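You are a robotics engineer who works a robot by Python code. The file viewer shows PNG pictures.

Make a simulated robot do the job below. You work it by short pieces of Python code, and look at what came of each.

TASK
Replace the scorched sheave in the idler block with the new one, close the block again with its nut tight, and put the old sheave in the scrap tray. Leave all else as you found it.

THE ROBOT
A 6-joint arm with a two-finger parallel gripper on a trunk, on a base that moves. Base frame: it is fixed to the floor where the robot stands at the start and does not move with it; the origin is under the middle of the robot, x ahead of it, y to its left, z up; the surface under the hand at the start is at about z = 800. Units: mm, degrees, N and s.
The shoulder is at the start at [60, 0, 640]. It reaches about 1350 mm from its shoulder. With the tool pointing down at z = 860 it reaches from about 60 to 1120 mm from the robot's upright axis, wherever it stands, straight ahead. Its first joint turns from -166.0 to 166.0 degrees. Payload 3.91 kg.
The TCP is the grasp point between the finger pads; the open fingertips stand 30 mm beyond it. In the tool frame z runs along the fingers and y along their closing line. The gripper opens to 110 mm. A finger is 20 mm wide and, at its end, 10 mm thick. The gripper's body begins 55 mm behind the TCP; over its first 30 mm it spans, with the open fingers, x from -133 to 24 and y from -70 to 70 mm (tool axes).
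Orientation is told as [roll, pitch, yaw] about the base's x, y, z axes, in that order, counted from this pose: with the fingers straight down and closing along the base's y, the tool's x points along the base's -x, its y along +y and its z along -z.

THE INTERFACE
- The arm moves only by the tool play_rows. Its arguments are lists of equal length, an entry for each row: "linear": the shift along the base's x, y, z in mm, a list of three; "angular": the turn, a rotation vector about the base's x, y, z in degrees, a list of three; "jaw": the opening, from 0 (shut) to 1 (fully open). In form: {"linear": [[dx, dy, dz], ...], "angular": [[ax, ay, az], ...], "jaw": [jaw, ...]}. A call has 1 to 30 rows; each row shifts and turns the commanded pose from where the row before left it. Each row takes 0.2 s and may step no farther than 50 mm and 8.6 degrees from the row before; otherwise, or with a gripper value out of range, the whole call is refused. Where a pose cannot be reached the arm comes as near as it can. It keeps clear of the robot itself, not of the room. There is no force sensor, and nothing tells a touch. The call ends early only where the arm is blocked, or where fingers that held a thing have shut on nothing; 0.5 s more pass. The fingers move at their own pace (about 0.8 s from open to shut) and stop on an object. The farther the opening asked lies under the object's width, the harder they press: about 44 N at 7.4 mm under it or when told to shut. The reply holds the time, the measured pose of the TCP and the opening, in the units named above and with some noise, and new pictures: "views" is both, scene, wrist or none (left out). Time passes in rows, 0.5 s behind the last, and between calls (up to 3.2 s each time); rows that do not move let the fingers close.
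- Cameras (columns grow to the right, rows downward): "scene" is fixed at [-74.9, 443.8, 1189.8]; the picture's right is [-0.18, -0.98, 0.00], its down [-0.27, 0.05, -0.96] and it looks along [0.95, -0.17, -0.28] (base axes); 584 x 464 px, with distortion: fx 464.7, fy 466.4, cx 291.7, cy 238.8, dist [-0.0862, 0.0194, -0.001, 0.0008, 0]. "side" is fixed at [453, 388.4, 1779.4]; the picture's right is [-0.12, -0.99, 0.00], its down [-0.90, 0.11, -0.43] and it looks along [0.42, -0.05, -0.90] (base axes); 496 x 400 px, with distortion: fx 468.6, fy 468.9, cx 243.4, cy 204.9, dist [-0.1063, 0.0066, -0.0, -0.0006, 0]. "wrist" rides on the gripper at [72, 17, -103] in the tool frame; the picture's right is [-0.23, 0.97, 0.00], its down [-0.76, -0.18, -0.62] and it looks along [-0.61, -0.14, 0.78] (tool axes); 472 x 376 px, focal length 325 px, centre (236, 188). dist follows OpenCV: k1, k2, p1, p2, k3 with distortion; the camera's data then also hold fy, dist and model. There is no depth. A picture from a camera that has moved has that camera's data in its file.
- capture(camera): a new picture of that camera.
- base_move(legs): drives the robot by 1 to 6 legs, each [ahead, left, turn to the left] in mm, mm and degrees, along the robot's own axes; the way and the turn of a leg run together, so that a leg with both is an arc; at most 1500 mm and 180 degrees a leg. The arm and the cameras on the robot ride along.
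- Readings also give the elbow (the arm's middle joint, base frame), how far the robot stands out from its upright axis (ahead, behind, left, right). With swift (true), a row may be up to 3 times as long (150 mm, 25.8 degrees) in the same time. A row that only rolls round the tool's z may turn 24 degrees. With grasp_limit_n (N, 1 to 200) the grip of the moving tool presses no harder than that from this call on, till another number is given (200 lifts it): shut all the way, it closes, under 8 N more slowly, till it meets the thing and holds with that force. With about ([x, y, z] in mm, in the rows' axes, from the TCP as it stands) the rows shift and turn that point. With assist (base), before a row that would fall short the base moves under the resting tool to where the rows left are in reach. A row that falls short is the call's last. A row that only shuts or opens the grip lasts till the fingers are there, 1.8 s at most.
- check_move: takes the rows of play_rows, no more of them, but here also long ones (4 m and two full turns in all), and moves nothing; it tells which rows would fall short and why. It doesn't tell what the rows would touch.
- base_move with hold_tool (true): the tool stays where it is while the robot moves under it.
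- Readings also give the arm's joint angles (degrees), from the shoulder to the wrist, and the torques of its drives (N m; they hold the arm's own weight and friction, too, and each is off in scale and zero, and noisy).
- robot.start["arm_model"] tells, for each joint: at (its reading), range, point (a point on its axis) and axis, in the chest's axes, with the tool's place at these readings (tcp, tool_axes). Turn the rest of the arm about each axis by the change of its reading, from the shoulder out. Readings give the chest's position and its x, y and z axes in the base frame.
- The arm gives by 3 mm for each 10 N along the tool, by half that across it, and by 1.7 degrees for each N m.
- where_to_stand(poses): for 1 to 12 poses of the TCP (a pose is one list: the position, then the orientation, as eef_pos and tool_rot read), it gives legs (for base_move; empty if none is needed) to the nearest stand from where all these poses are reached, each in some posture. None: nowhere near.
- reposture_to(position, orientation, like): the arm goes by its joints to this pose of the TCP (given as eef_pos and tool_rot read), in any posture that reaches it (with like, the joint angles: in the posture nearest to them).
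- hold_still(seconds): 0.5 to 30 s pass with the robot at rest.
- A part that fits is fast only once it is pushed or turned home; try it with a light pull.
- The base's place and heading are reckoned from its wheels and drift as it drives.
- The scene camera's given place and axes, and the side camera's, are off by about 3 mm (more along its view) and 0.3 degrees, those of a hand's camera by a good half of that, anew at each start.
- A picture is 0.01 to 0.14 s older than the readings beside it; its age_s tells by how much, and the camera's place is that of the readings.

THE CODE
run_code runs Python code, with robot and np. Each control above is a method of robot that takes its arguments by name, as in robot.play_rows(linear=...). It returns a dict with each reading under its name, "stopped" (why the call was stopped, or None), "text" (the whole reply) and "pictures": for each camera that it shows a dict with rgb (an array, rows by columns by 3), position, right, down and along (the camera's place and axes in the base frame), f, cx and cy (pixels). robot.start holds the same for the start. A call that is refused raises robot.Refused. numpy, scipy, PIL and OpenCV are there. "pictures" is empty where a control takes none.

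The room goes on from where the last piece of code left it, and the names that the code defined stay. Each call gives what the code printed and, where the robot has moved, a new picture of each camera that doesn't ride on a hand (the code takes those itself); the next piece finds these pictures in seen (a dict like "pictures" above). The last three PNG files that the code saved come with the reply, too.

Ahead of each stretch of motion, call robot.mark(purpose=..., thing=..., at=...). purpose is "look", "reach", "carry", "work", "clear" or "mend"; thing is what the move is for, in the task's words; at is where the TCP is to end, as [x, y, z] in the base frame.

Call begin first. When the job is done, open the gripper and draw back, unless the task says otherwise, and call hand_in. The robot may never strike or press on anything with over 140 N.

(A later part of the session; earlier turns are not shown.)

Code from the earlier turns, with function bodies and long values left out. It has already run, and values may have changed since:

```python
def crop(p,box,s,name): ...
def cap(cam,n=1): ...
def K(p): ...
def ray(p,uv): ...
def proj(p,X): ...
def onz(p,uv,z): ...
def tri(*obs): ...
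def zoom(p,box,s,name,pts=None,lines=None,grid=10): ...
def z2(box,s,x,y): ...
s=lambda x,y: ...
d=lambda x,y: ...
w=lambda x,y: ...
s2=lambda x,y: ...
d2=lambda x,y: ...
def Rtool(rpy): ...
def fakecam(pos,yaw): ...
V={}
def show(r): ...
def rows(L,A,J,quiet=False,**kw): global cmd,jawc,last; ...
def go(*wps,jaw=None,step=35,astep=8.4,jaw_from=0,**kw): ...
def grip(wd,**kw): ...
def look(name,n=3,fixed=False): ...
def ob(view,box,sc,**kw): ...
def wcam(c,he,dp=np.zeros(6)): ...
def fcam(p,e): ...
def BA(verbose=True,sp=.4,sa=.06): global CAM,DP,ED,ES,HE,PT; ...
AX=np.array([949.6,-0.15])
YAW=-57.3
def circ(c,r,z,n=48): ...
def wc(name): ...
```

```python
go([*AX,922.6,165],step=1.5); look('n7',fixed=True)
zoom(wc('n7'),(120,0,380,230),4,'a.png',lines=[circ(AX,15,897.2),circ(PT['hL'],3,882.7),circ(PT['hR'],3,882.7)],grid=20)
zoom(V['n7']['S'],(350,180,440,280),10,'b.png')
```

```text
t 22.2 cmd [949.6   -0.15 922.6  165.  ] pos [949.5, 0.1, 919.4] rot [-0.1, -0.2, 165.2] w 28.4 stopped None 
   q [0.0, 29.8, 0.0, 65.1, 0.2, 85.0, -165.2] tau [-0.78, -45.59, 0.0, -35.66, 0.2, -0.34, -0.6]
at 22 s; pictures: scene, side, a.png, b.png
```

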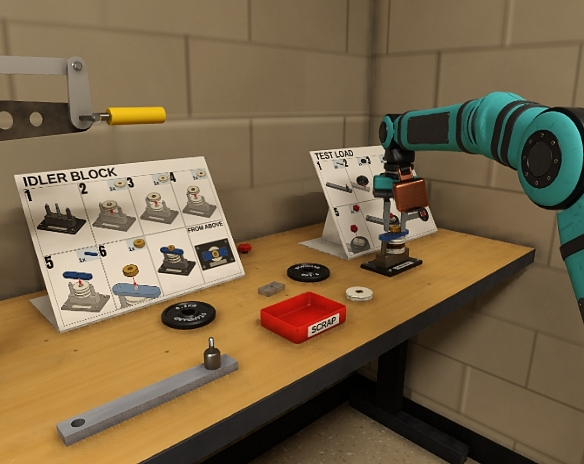

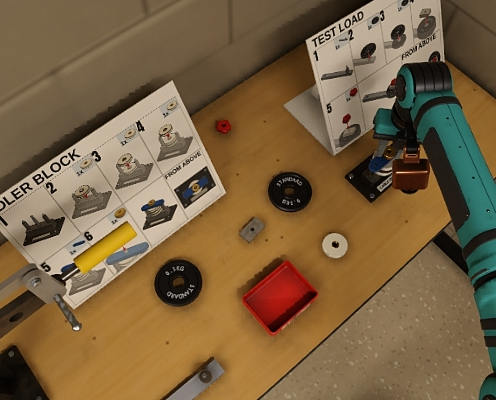

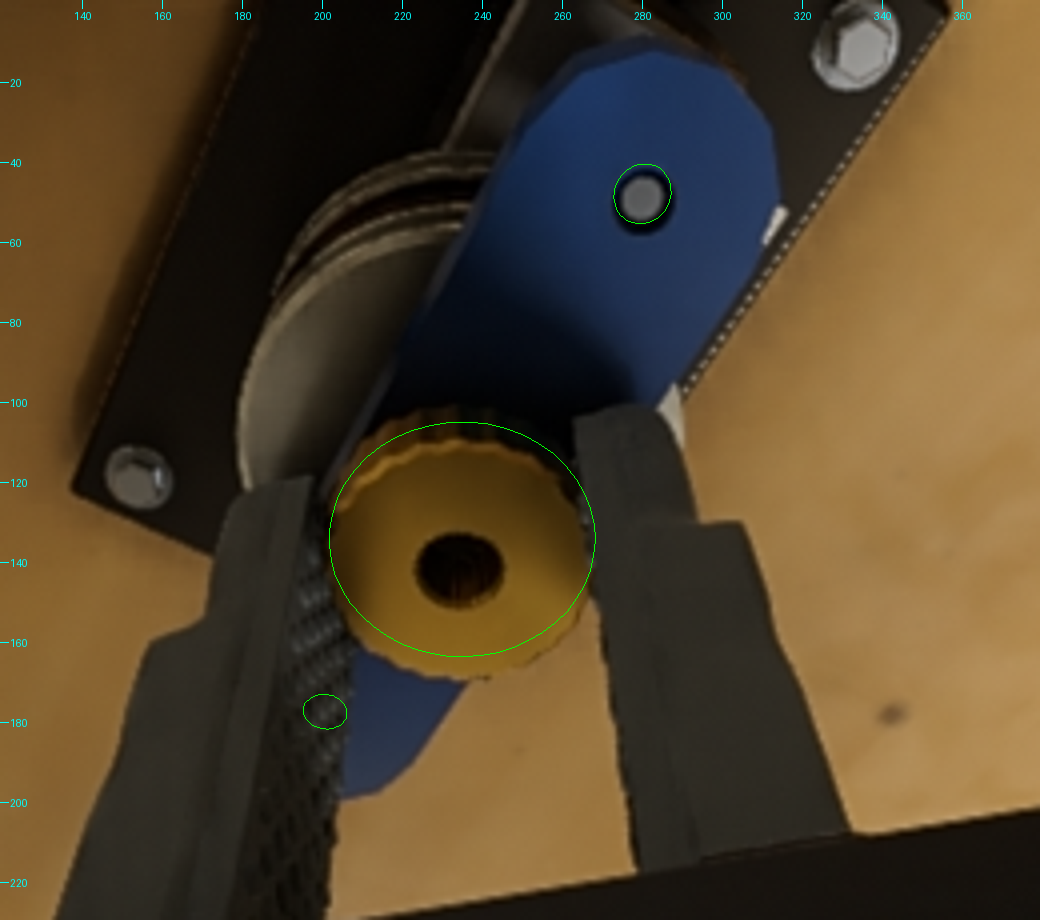

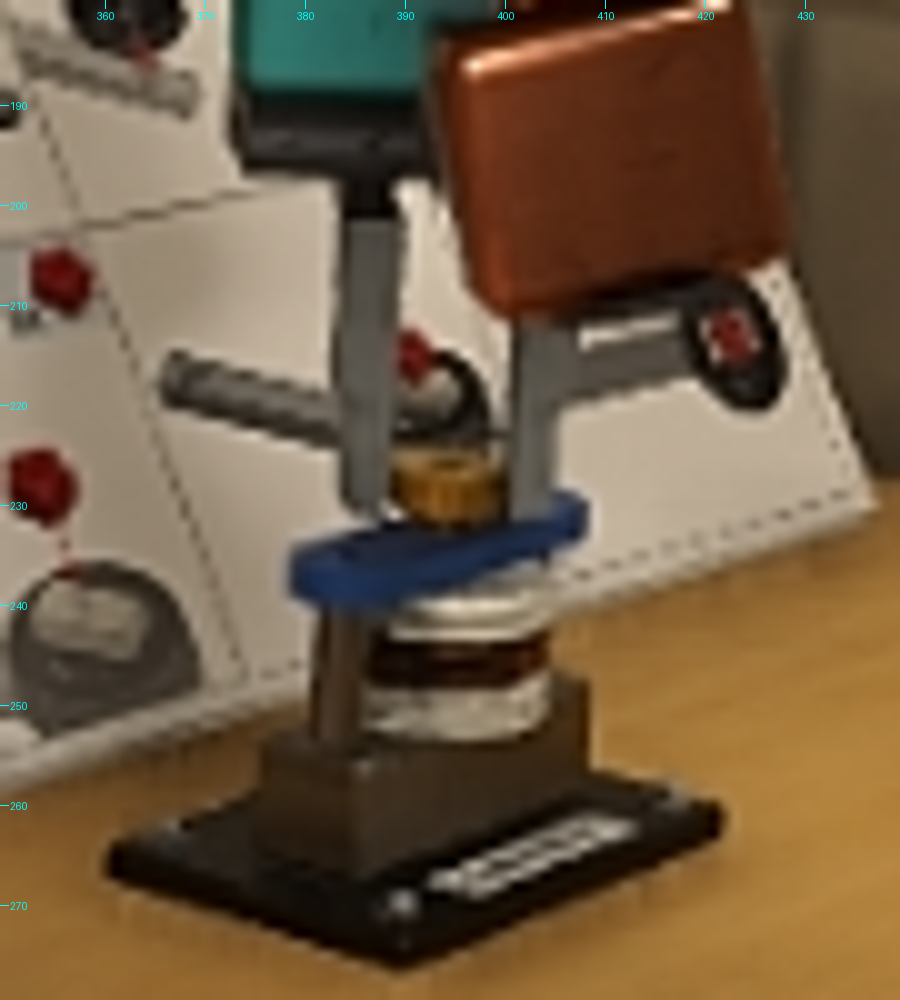

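```python
grip(42,quiet=True)
go([*AX,917.6,-165],astep=23.9); look('n8')
grip(0)
go([*AX,921.3,YAW],astep=12); look('n9',fixed=True)
for k,n in zip(['n8','n9'],'abc'):
    zoom(wc(k),(120,0,380,230),4,n+'.png',lines=[circ(AX,15,897.2),circ(PT['hL'],3,882.7),circ(PT['hR'],3,882.7)],grid=20)
```

```text
t 26.2 cmd [ 949.6    -0.15  917.6  -165.  ] pos [949.6, -0.9, 919.6] rot [0.3, 0.0, -165.3] w 42.4 stopped None 
   q [-0.1, 29.7, 0.0, 65.4, -0.3, 84.5, 165.3] tau [-0.44, -38.66, 0.34, -28.49, -0.01, -0.2, -0.55]
t 26.7 cmd [ 949.6    -0.15  917.6  -165.  ] pos [949.9, -0.7, 919.4] rot [0.3, 0.0, -165.0] w 28.8 stopped None 
   q [-0.1, 29.7, 0.0, 65.3, -0.3, 84.6, 165.1] tau [-0.49, -40.04, 0.68, -27.78, -0.13, -0.11, -0.58]
t 29.0 cmd [949.6   -0.15 921.3  -57.3 ] pos [948.8, -0.7, 919.7] rot [0.2, 0.0, -57.2] w 28.8 stopped None 
   q [0.1, 29.6, 0.0, 65.4, 0.1, 84.5, 57.2] tau [-0.41, -47.14, -0.27, -37.22, 0.0, -0.48, -0.45]
at 29 s; pictures: scene, side, a.png, b.png
```

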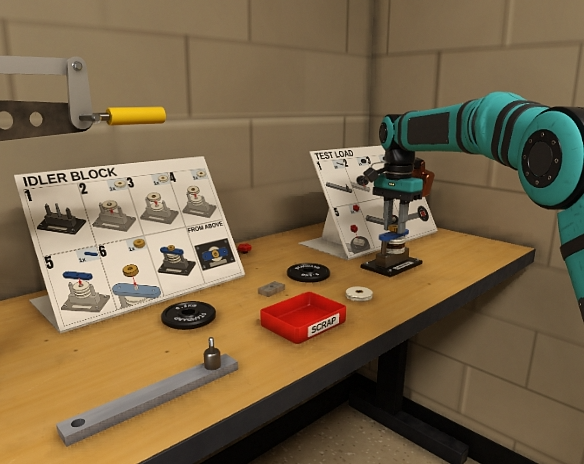

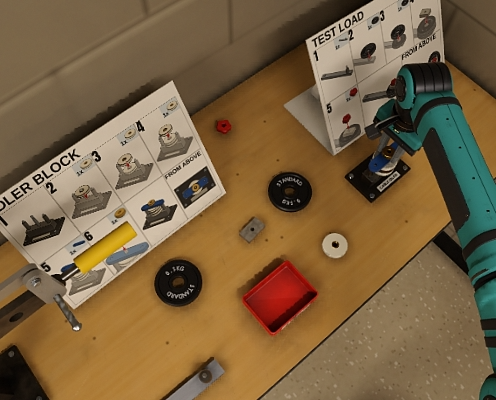

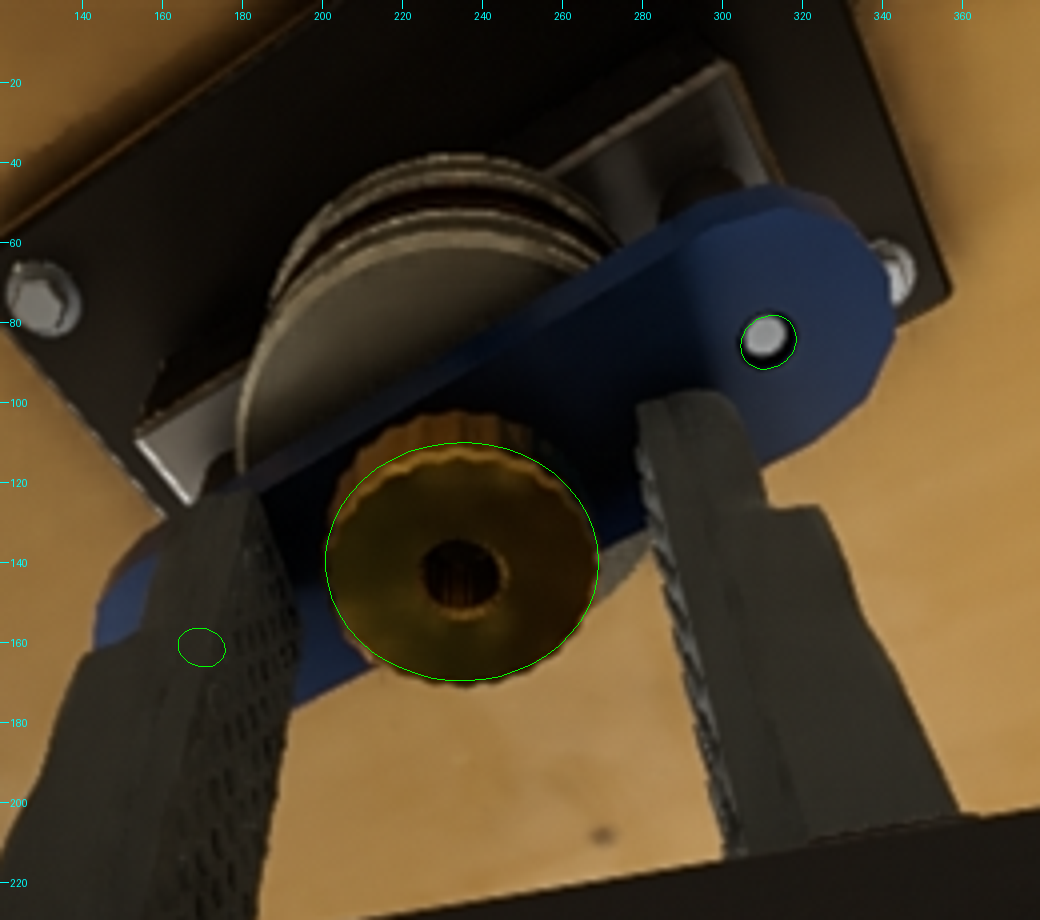

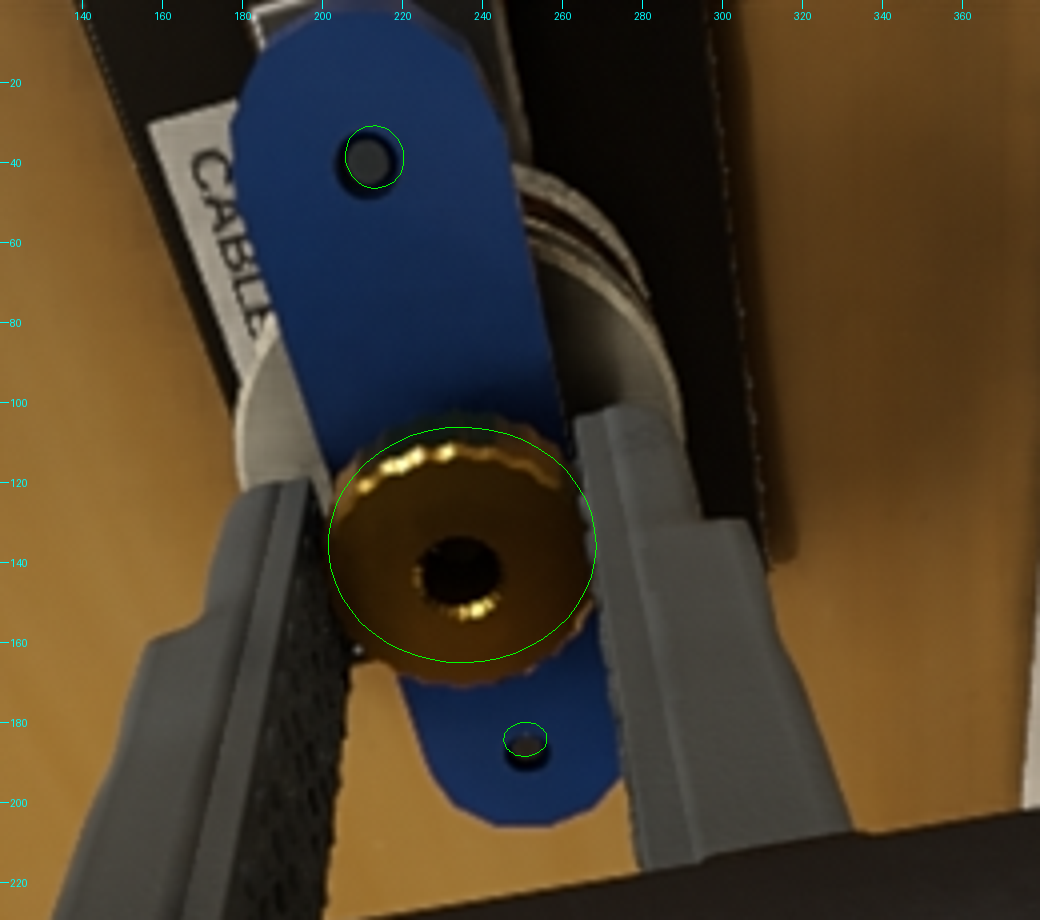

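```python
r=go([*AX,921.8,55],astep=20); look('n10')
if r['joint torques'][3]<-33.5:
    r=go([*AX,922.3,165],astep=20)
look('n11',fixed=True)
for k,n in zip(['n10','n11'],'abc'):
    zoom(wc(k),(120,0,380,230),4,n+'.png',lines=[circ(AX,15,897.2),circ(PT['hL'],3,882.7),circ(PT['hR'],3,882.7)],grid=20)
```

```text
t 30.9 cmd [949.6   -0.15 921.8   55.  ] pos [950.8, -0.6, 918.9] rot [0.1, 0.0, 55.2] w 28.8 stopped None 
   q [0.0, 29.8, 0.0, 65.1, 0.2, 84.9, -55.2] tau [1.58, -47.59, 0.34, -36.96, -0.55, -0.09, -0.35]
t 32.5 cmd [949.6   -0.15 922.3  165.  ] pos [949.8, -0.0, 919.2] rot [0.3, -0.1, 165.1] w 28.8 stopped None 
   q [-0.1, 29.7, 0.0, 65.2, -0.2, 84.9, -164.9] tau [-1.47, -46.68, 0.92, -38.04, -0.17, -0.23, -0.39]
at 33 s; pictures: scene, side, a.png, b.png
```

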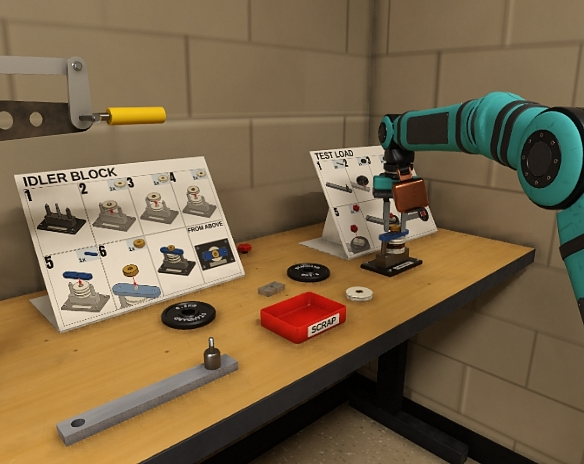

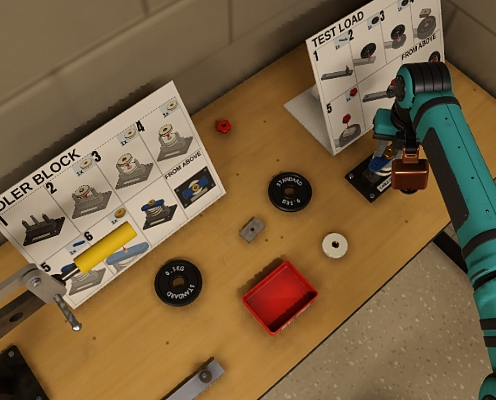

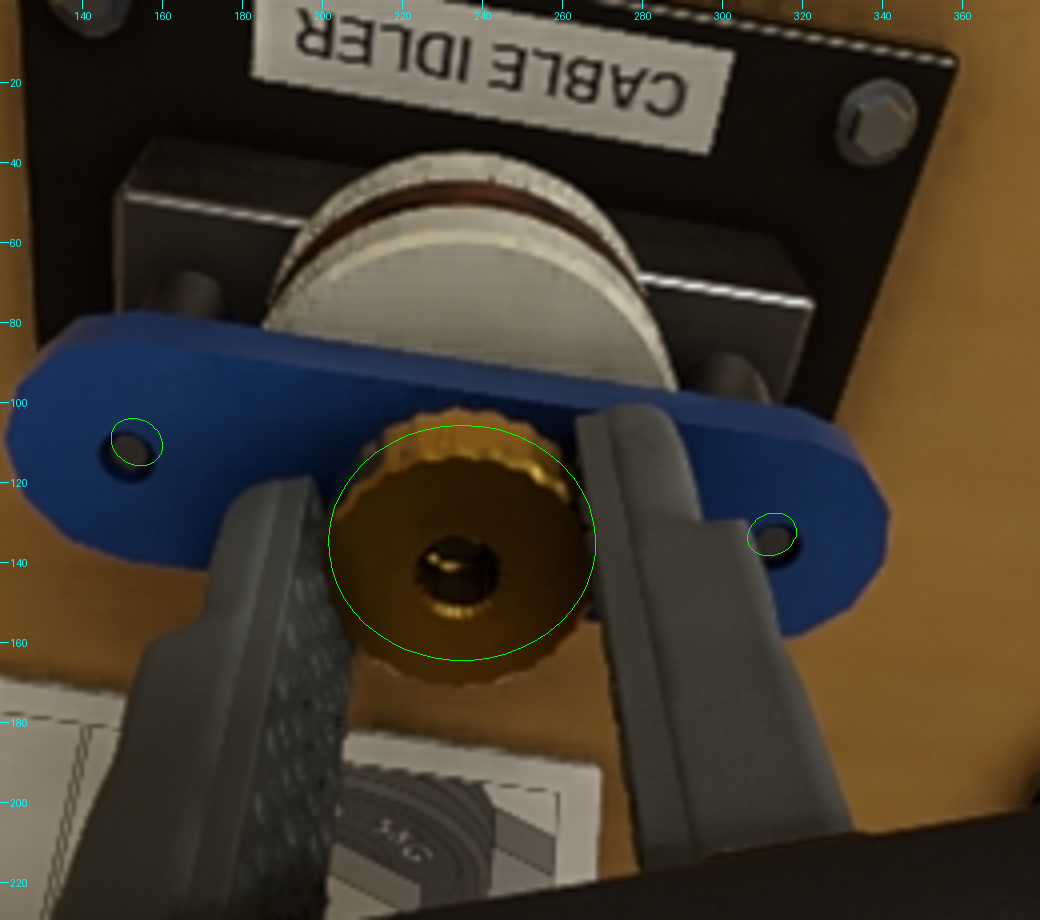

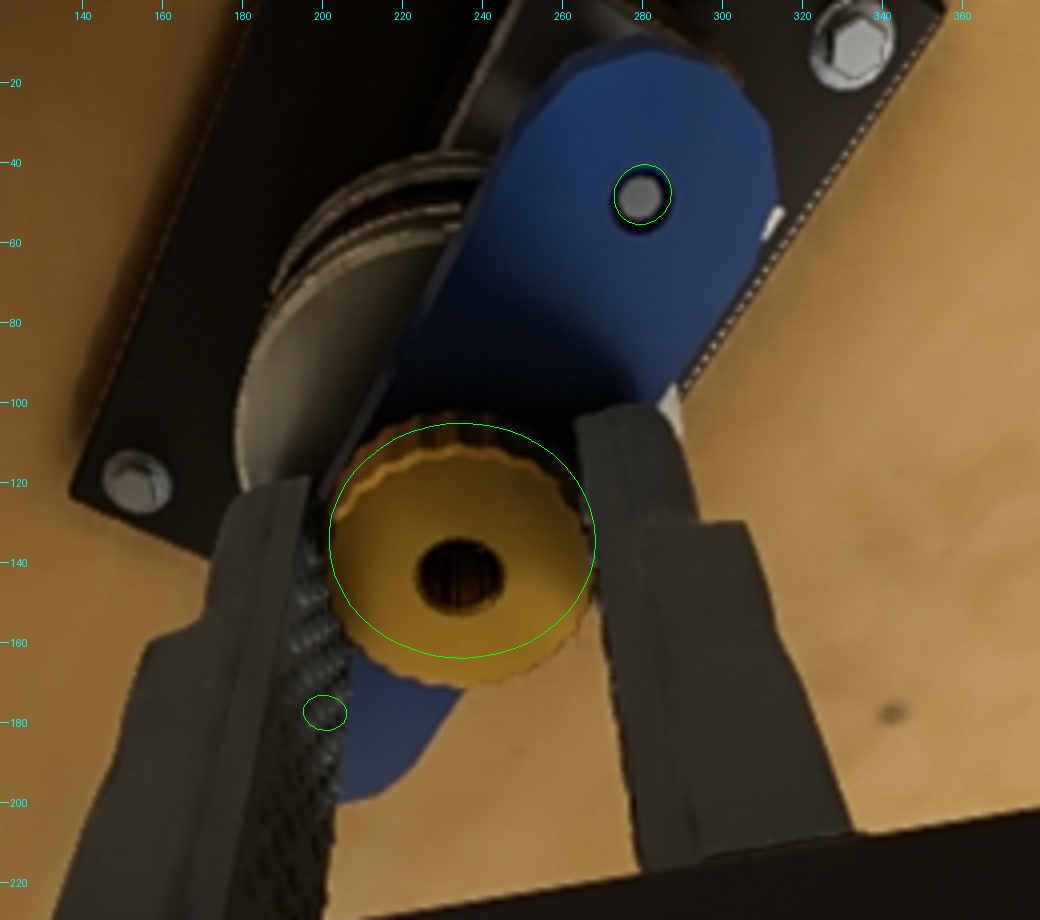

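```python
grip(42,quiet=True)
go([*AX,918.4,-165],astep=23.9); look('n12')
grip(0)
for zz,yy in [(921.8,YAW),(922.4,55),(922.9,165)]:
    r=go([*AX,zz,yy],astep=12 if yy==YAW else 20)
    if r['joint torques'][3]>-33.0: break
look('n13',fixed=True)
for k,n in zip(['n12','n13'],'abc'):
    zoom(wc(k),(120,0,380,230),4,n+'.png',lines=[circ(AX,15,897.2),circ(PT['hL'],3,882.7),circ(PT['hR'],3,882.7)],grid=20)
zoom(V['n13']['S'],(350,180,440,280),10,'c.png')
```

```text
t 36.5 cmd [ 949.6    -0.15  918.4  -165.  ] pos [949.5, -1.1, 919.4] rot [0.0, 0.0, -165.2] w 41.9 stopped None 
   q [0.0, 29.8, 0.0, 65.1, 0.0, 84.7, 165.3] tau [0.43, -39.77, 0.12, -28.13, -0.18, -0.39, -0.44]
t 37.2 cmd [ 949.6    -0.15  918.4  -165.  ] pos [949.4, -0.6, 919.4] rot [0.0, -0.1, -164.9] w 28.4 stopped None 
   q [0.0, 29.9, 0.0, 65.1, 0.0, 84.8, 164.9] tau [-0.31, -39.02, -0.53, -28.35, -0.16, -0.11, -0.4]
t 39.5 cmd [949.6   -0.15 921.8  -57.3 ] pos [950.2, -1.0, 919.2] rot [-0.2, 0.0, -57.1] w 28.4 stopped None 
   q [-0.1, 29.7, 0.0, 65.2, -0.2, 84.8, 57.3] tau [-1.6, -46.61, 0.12, -37.58, 0.09, -0.56, -0.51]
t 41.2 cmd [949.6   -0.15 922.4   55.  ] pos [950.1, -1.1, 919.6] rot [-0.1, -0.1, 55.2] w 28.4 stopped None 
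   q [0.0, 29.6, 0.0, 65.3, 0.0, 84.6, -55.1] tau [-1.42, -46.91, -0.17, -38.5, 0.32, -0.42, -0.45]
t 43.1 cmd [949.6   -0.15 922.9  165.  ] pos [949.8, -0.2, 921.6] rot [-0.1, -0.2, 165.2] w 28.4 stopped None 
   q [0.0, 29.8, 0.0, 65.0, 0.2, 85.0, -165.1] tau [-1.41, -47.48, -0.08, -37.59, -0.04, -0.24, -0.47]
at 43 s; pictures: scene, side, a.png, b.png, c.png
```

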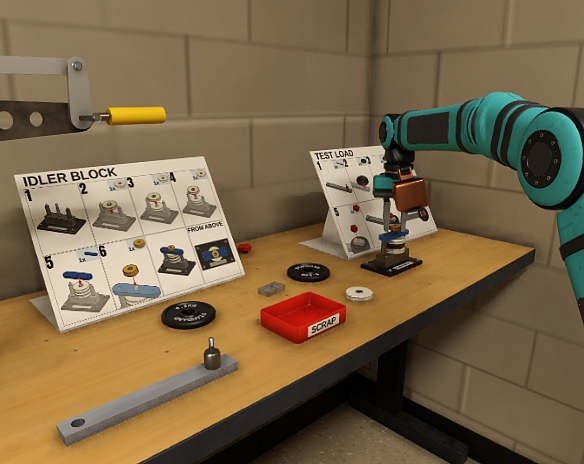

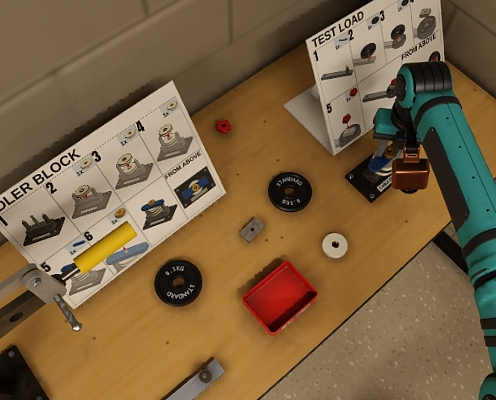

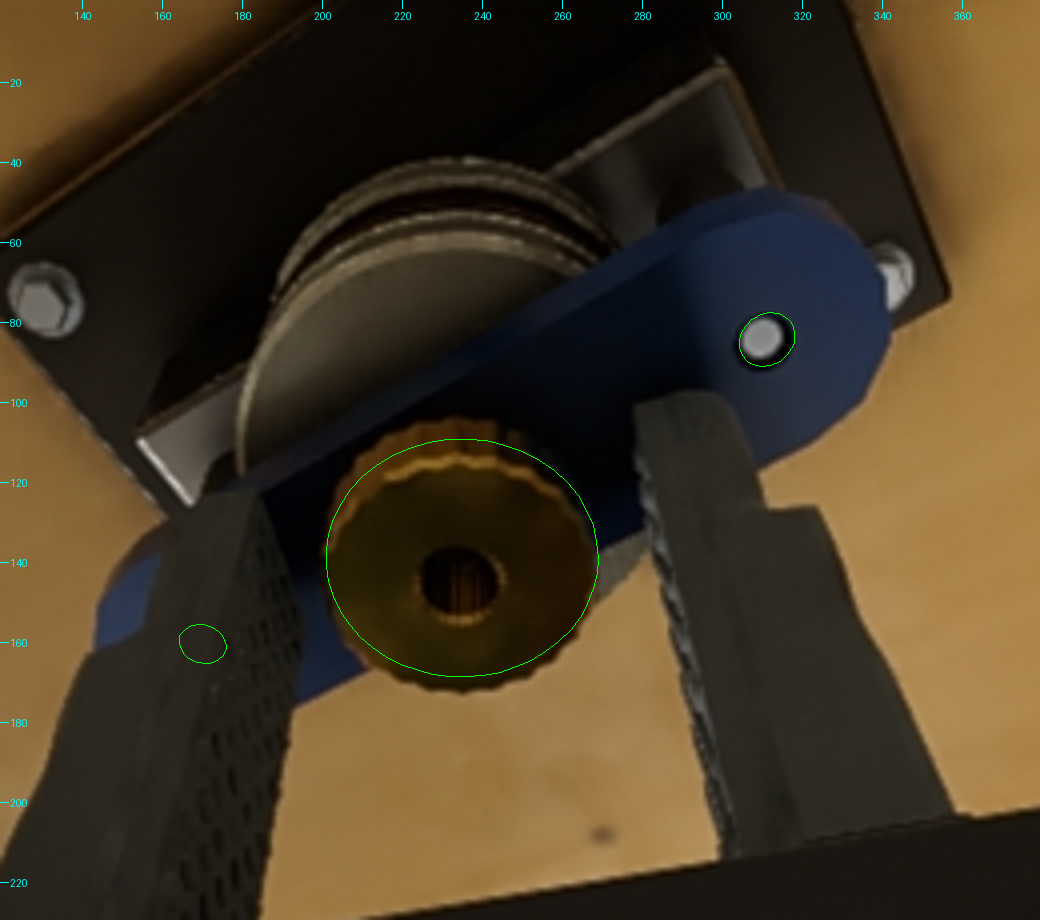

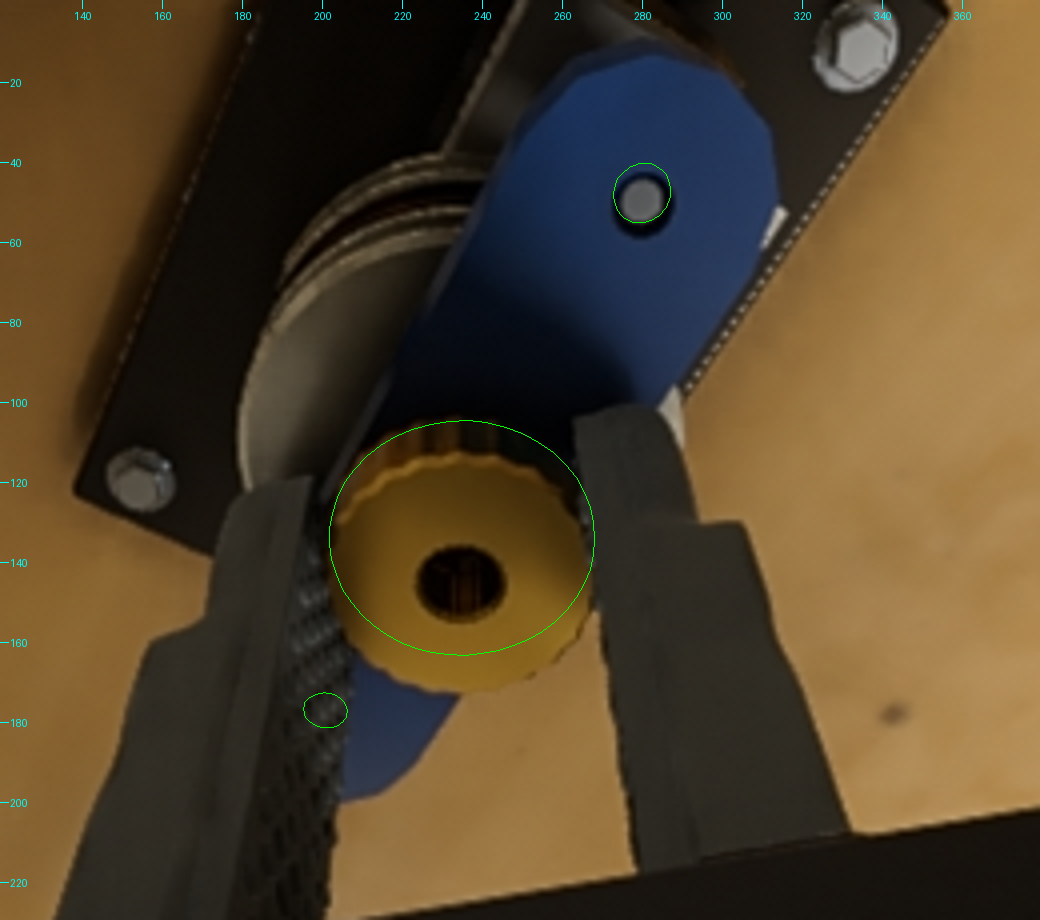

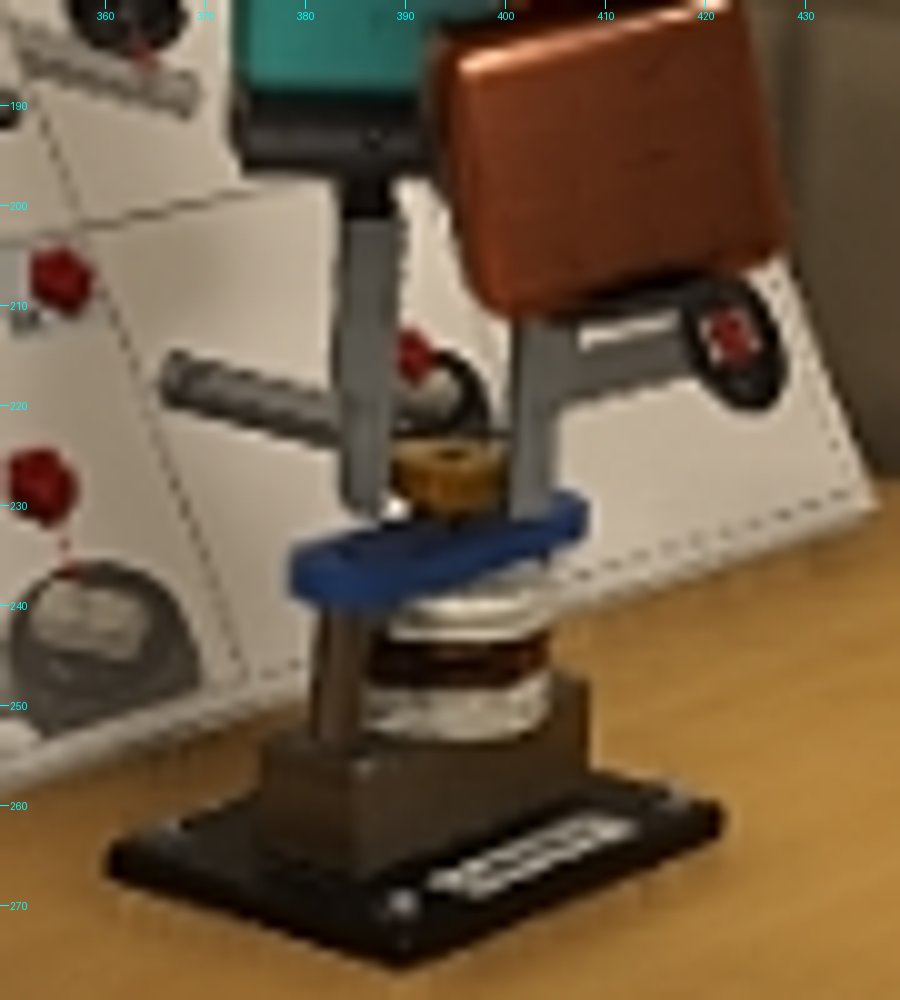

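```python
grip(42,quiet=True)
go([*AX,919.8,-165],astep=23.9); look('n14')
grip(0)
for zz,yy in [(923.0,YAW),(923.6,55),(924.1,165)]:
    r=go([*AX,zz,yy],astep=12 if yy==YAW else 20)
    if r['joint torques'][3]>-33.0: break
look('n15',fixed=True)
for k,n in zip(['n14','n15'],'abc'):
    zoom(wc(k),(120,0,380,230),4,n+'.png',lines=[circ(AX,15,897.2),circ(PT['hL'],3,882.7),circ(PT['hR'],3,882.7)],grid=20)
zoom(V['n15']['S'],(350,180,440,280),10,'c.png')
```

```text
t 47.1 cmd [ 949.6    -0.15  919.8  -165.  ] pos [949.3, -1.8, 921.1] rot [0.3, 0.0, -165.0] w 42.9 stopped None 
   q [-0.1, 29.7, 0.0, 65.2, -0.3, 84.7, 165.2] tau [0.0, -39.9, -0.54, -27.71, -0.12, -0.24, -0.49]
t 47.6 cmd [ 949.6    -0.15  919.8  -165.  ] pos [949.6, -2.3, 920.7] rot [0.1, 0.0, -165.0] w 28.6 stopped None 
   q [0.0, 29.7, 0.0, 65.2, -0.1, 84.8, 165.0] tau [-0.12, -40.78, 0.13, -30.63, -0.08, -0.03, -0.51]
t 49.9 cmd [949.6   -0.15 923.   -57.3 ] pos [950.3, 0.7, 921.0] rot [-0.1, 0.1, -57.0] w 28.4 stopped None 
   q [0.0, 29.7, 0.0, 65.0, 0.0, 85.0, 56.9] tau [-1.58, -47.09, -0.21, -36.8, 0.03, -0.44, -0.55]
t 51.6 cmd [949.6   -0.15 923.6   55.  ] pos [949.5, -1.3, 924.2] rot [0.0, -0.2, 55.4] w 28.4 stopped None 
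   q [0.0, 29.7, 0.0, 64.8, 0.1, 85.1, -55.3] tau [0.22, -40.14, 0.52, -29.77, 0.11, -0.27, -0.46]
at 52 s; pictures: scene, side, a.png, b.png, c.png
```

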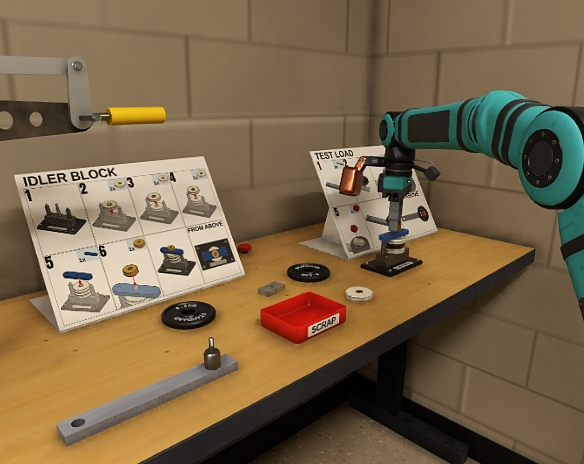

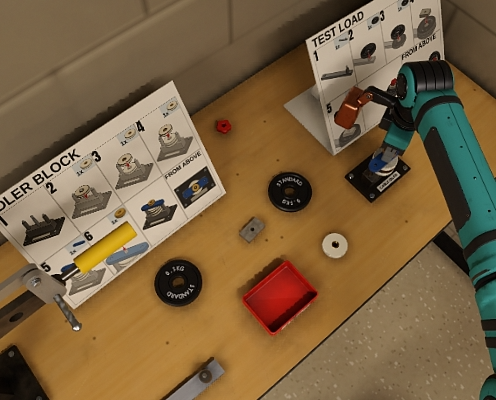

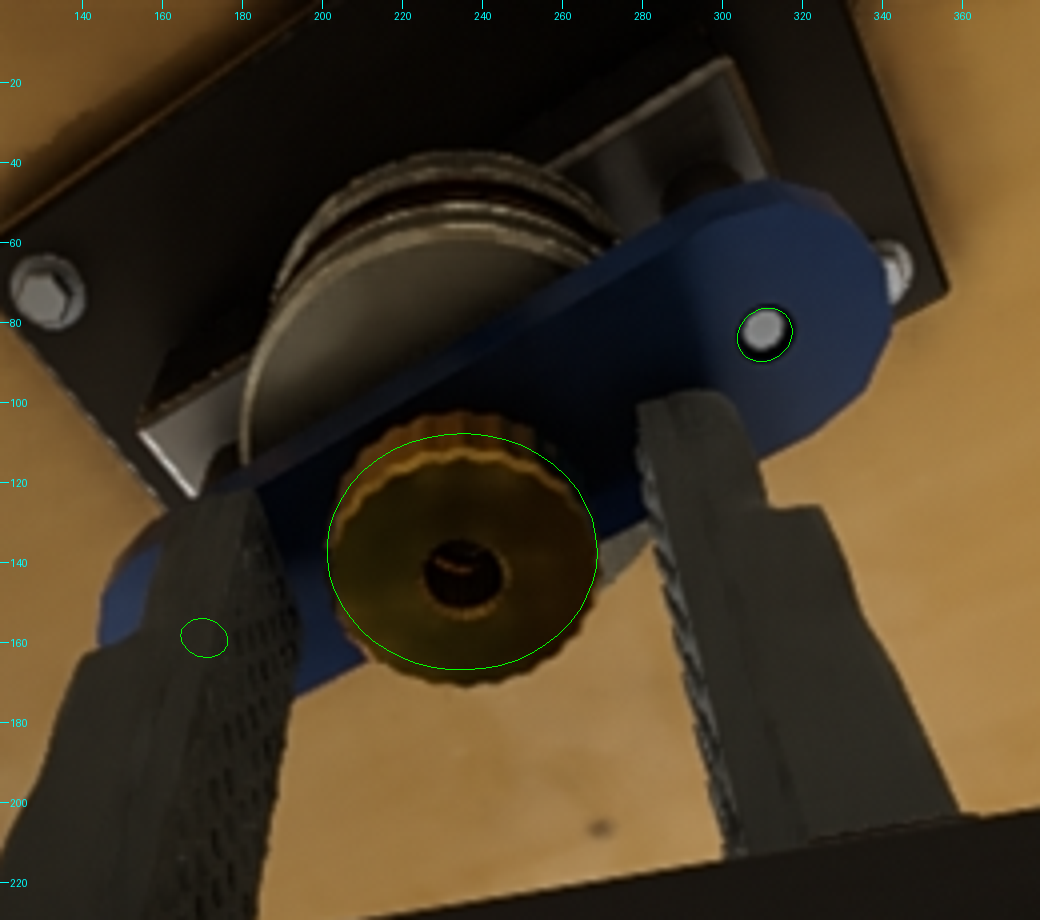

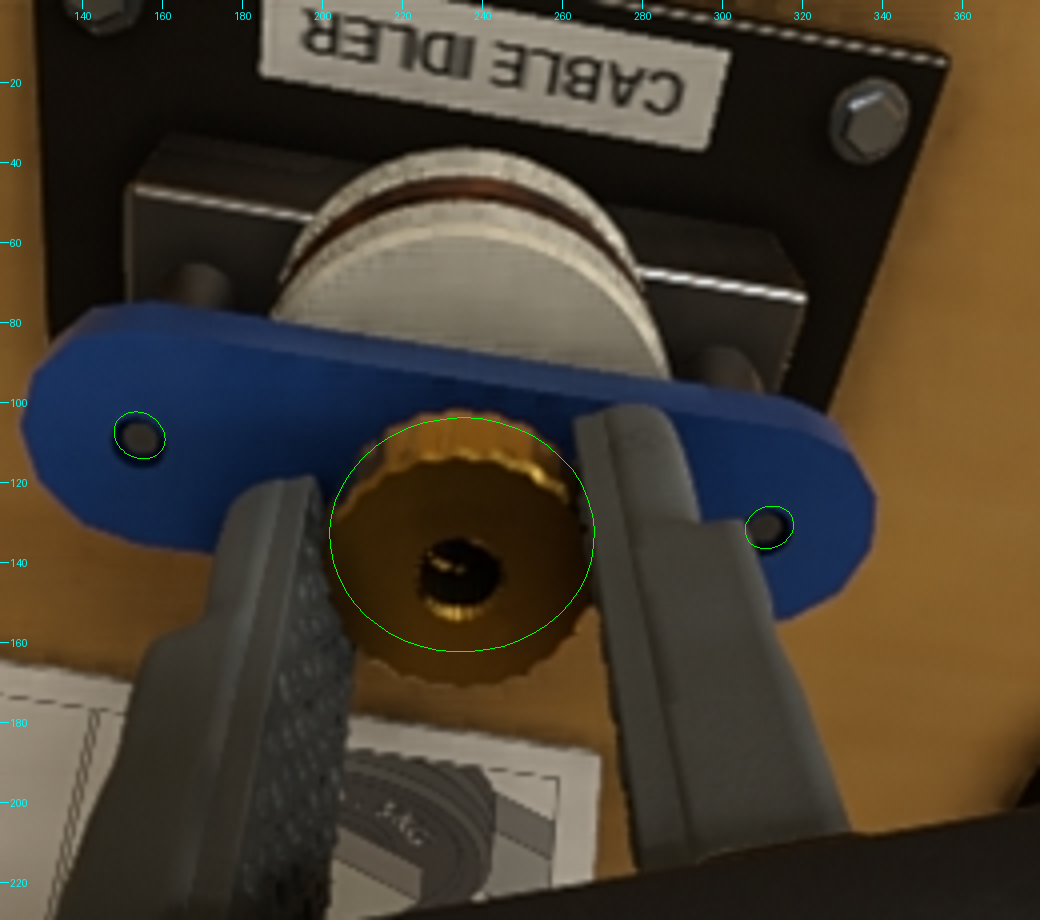

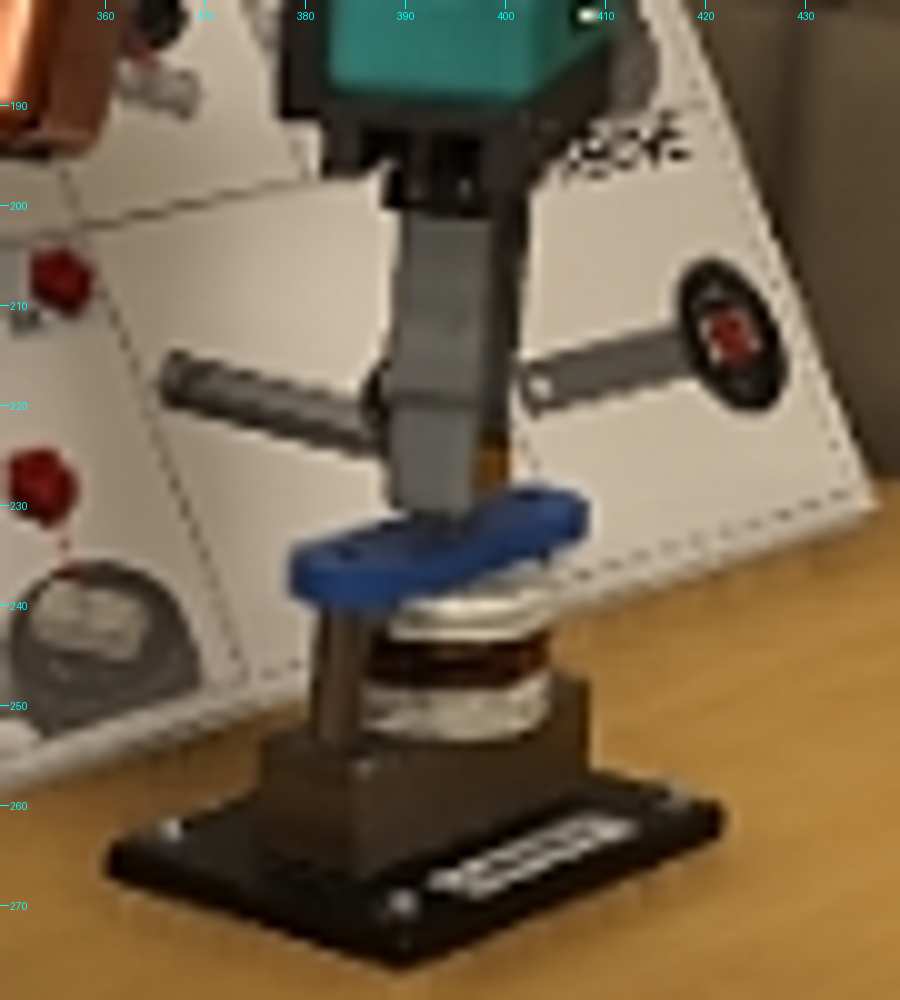

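```python
U=np.array([np.cos(np.radians(YAW)),np.sin(np.radians(YAW))]); N=np.array([-U[1],U[0]])
at=lambda u,n: AX+u*U+n*N
PN,PP,PS=at(85,-112),at(-10,-112),at(-115,-115)
print(PN,PP,PS)
robot.mark(purpose='carry',thing='nut of the idler block',at=[*PN,830.5])
go([*AX,940,50,9],[*at(25,-35),942,20],[*at(72,-98),905,-25],[*PN,865,-50],[*PN,838,YAW,14]); look('p0')
go([*PN,830.3,YAW],step=3); look('p1',fixed=True)
zoom(wc('p1'),(100,0,400,230),4,'a.png',lines=[circ(PN,15,797+14.5)],grid=20)
zoom(V['p1']['S'],(400,220,490,310),10,'b.png')
```

```text
[ 901.27 -132.19] [849.95 -52.24] [790.7  34.5]
t 55.6 cmd [ 901.27 -132.19  838.    -57.3 ] pos [901.7, -133.7, 840.2] rot [0.0, -0.1, -57.0] w 28.4 stopped None 
   q [9.0, 26.5, 0.0, 78.7, -0.1, 74.4, 48.0] tau [0.05, -37.06, -0.07, -28.31, -0.24, -0.52, -0.72]
t 56.5 cmd [ 901.27 -132.19  830.3   -57.3 ] pos [901.1, -133.7, 830.9] rot [-0.1, 0.1, -57.1] w 28.4 stopped None 
   q [9.0, 26.8, 0.0, 79.2, -0.1, 73.8, 48.1] tau [-0.59, -38.49, -0.35, -28.55, -0.05, -0.45, -0.62]
at 56 s; pictures: scene, side, a.png, b.png
```

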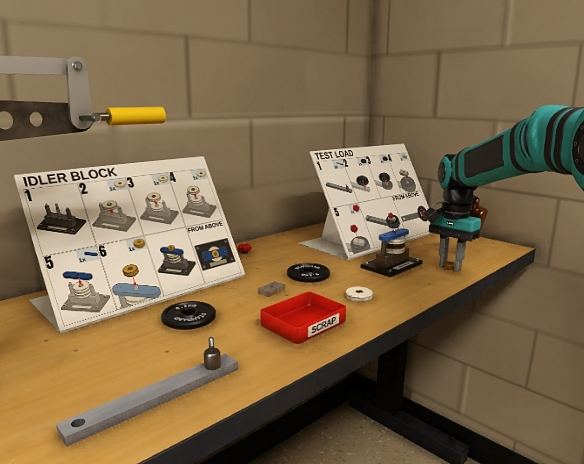

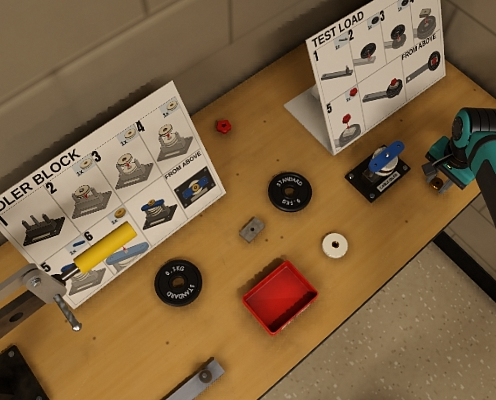

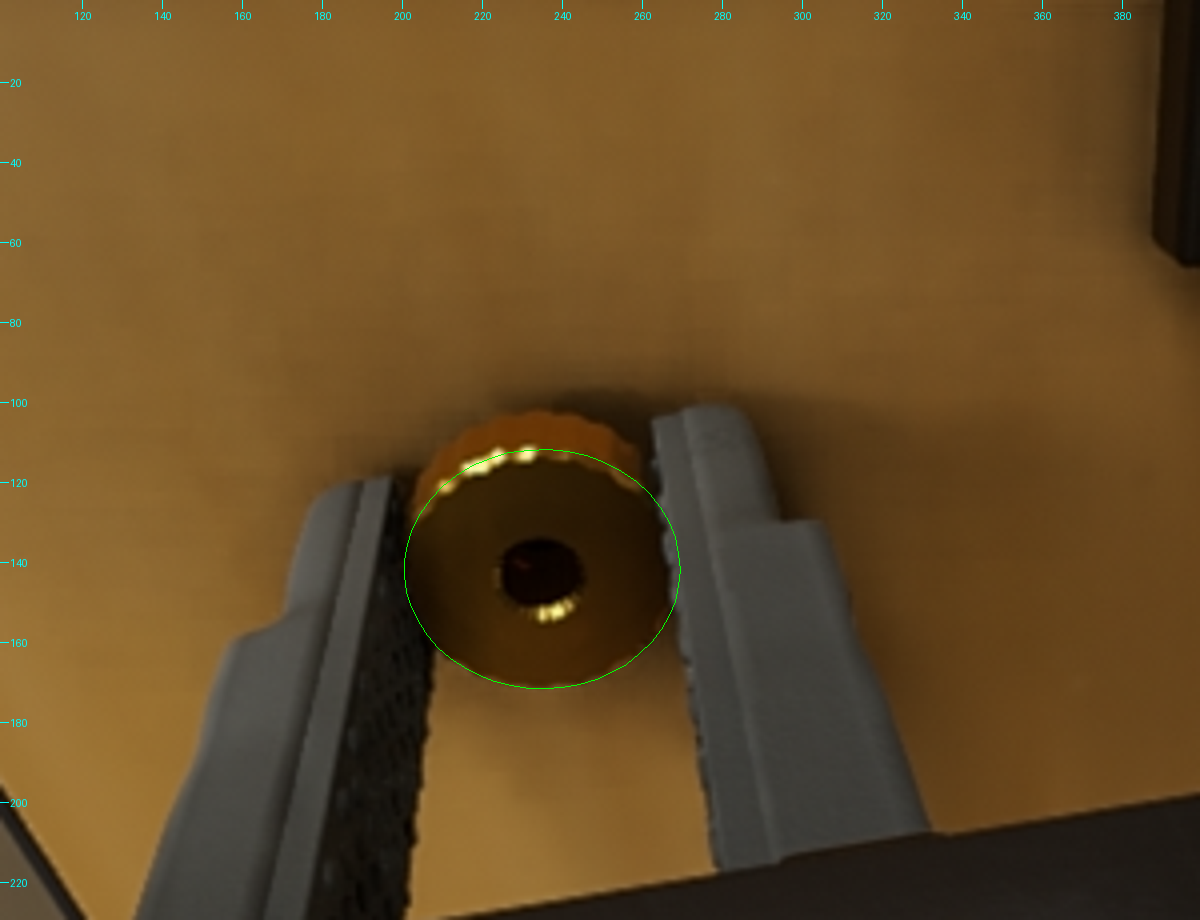

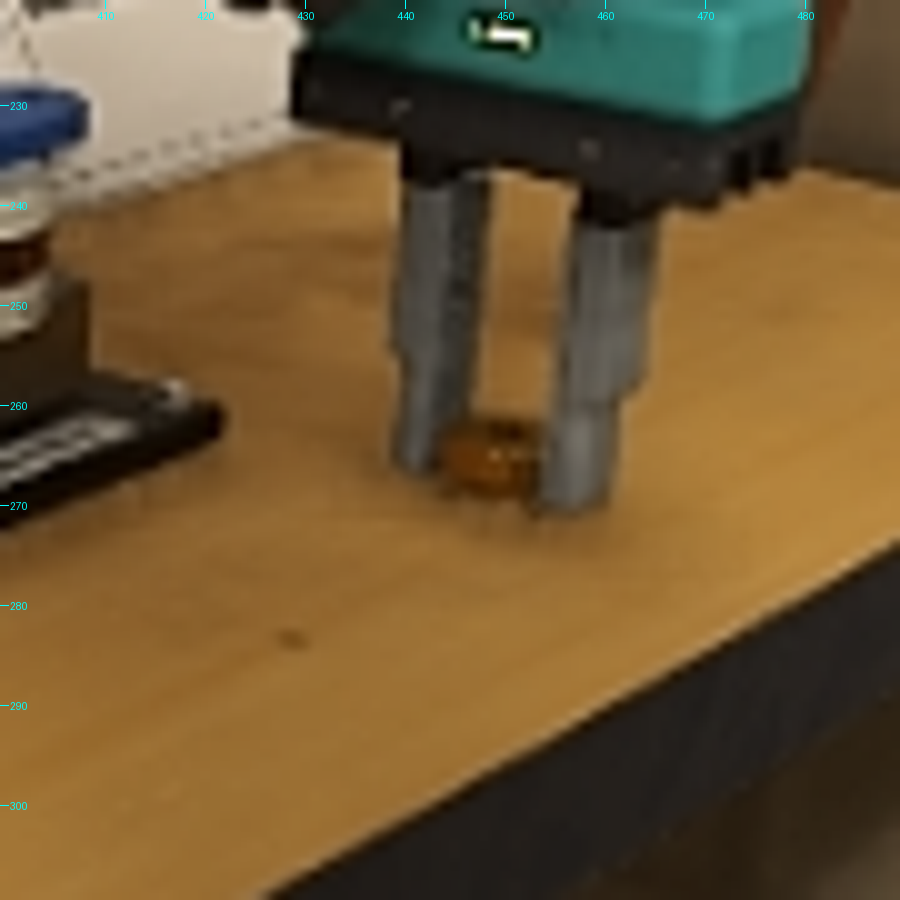

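```python
r=go([*PN,828.2,YAW],step=3)
if r['joint torques'][3]<-26.5: r=go([*PN,826.7,YAW],step=3)
look('p2')
# plate / sheave heights from the pictures so far
c=wc('n0')
L=[circ(AX,27,z) for z in (871,860,849,838)]
zoom(c,(150,20,350,160),6,'a.png',lines=L+[np.array([[*at(-40,14),z],[*at(40,14),z]]) for z in (882.7,874.7)],grid=20)
cS=dict(CAM['S']); cS['rgb']=V['p1']['S']['rgb']
zoom(cS,(355,215,430,280),16,'b.png',lines=[np.array([[*(AX+27*np.array([-.92,.4])+k*np.array([.4,.92])),z] for k in (-2,2)]) for z in range(830,890,10)])
```

```text
t 57.1 cmd [ 901.27 -132.19  828.2   -57.3 ] pos [901.9, -133.3, 829.3] rot [-0.1, 0.0, -56.9] w 28.4 stopped None 
   q [8.9, 26.8, 0.0, 79.3, -0.1, 73.6, 48.1] tau [0.95, -37.46, 0.57, -27.76, -0.21, -0.47, -0.54]
t 57.5 cmd [ 901.27 -132.19  826.7   -57.3 ] pos [901.8, -133.4, 829.3] rot [0.0, 0.0, -56.9] w 28.4 stopped None 
   q [9.0, 26.8, 0.0, 79.4, 0.0, 73.6, 48.1] tau [1.62, -36.12, -0.5, -25.78, -0.28, -0.29, -0.47]
at 58 s; pictures: scene, side, a.png, b.png
```

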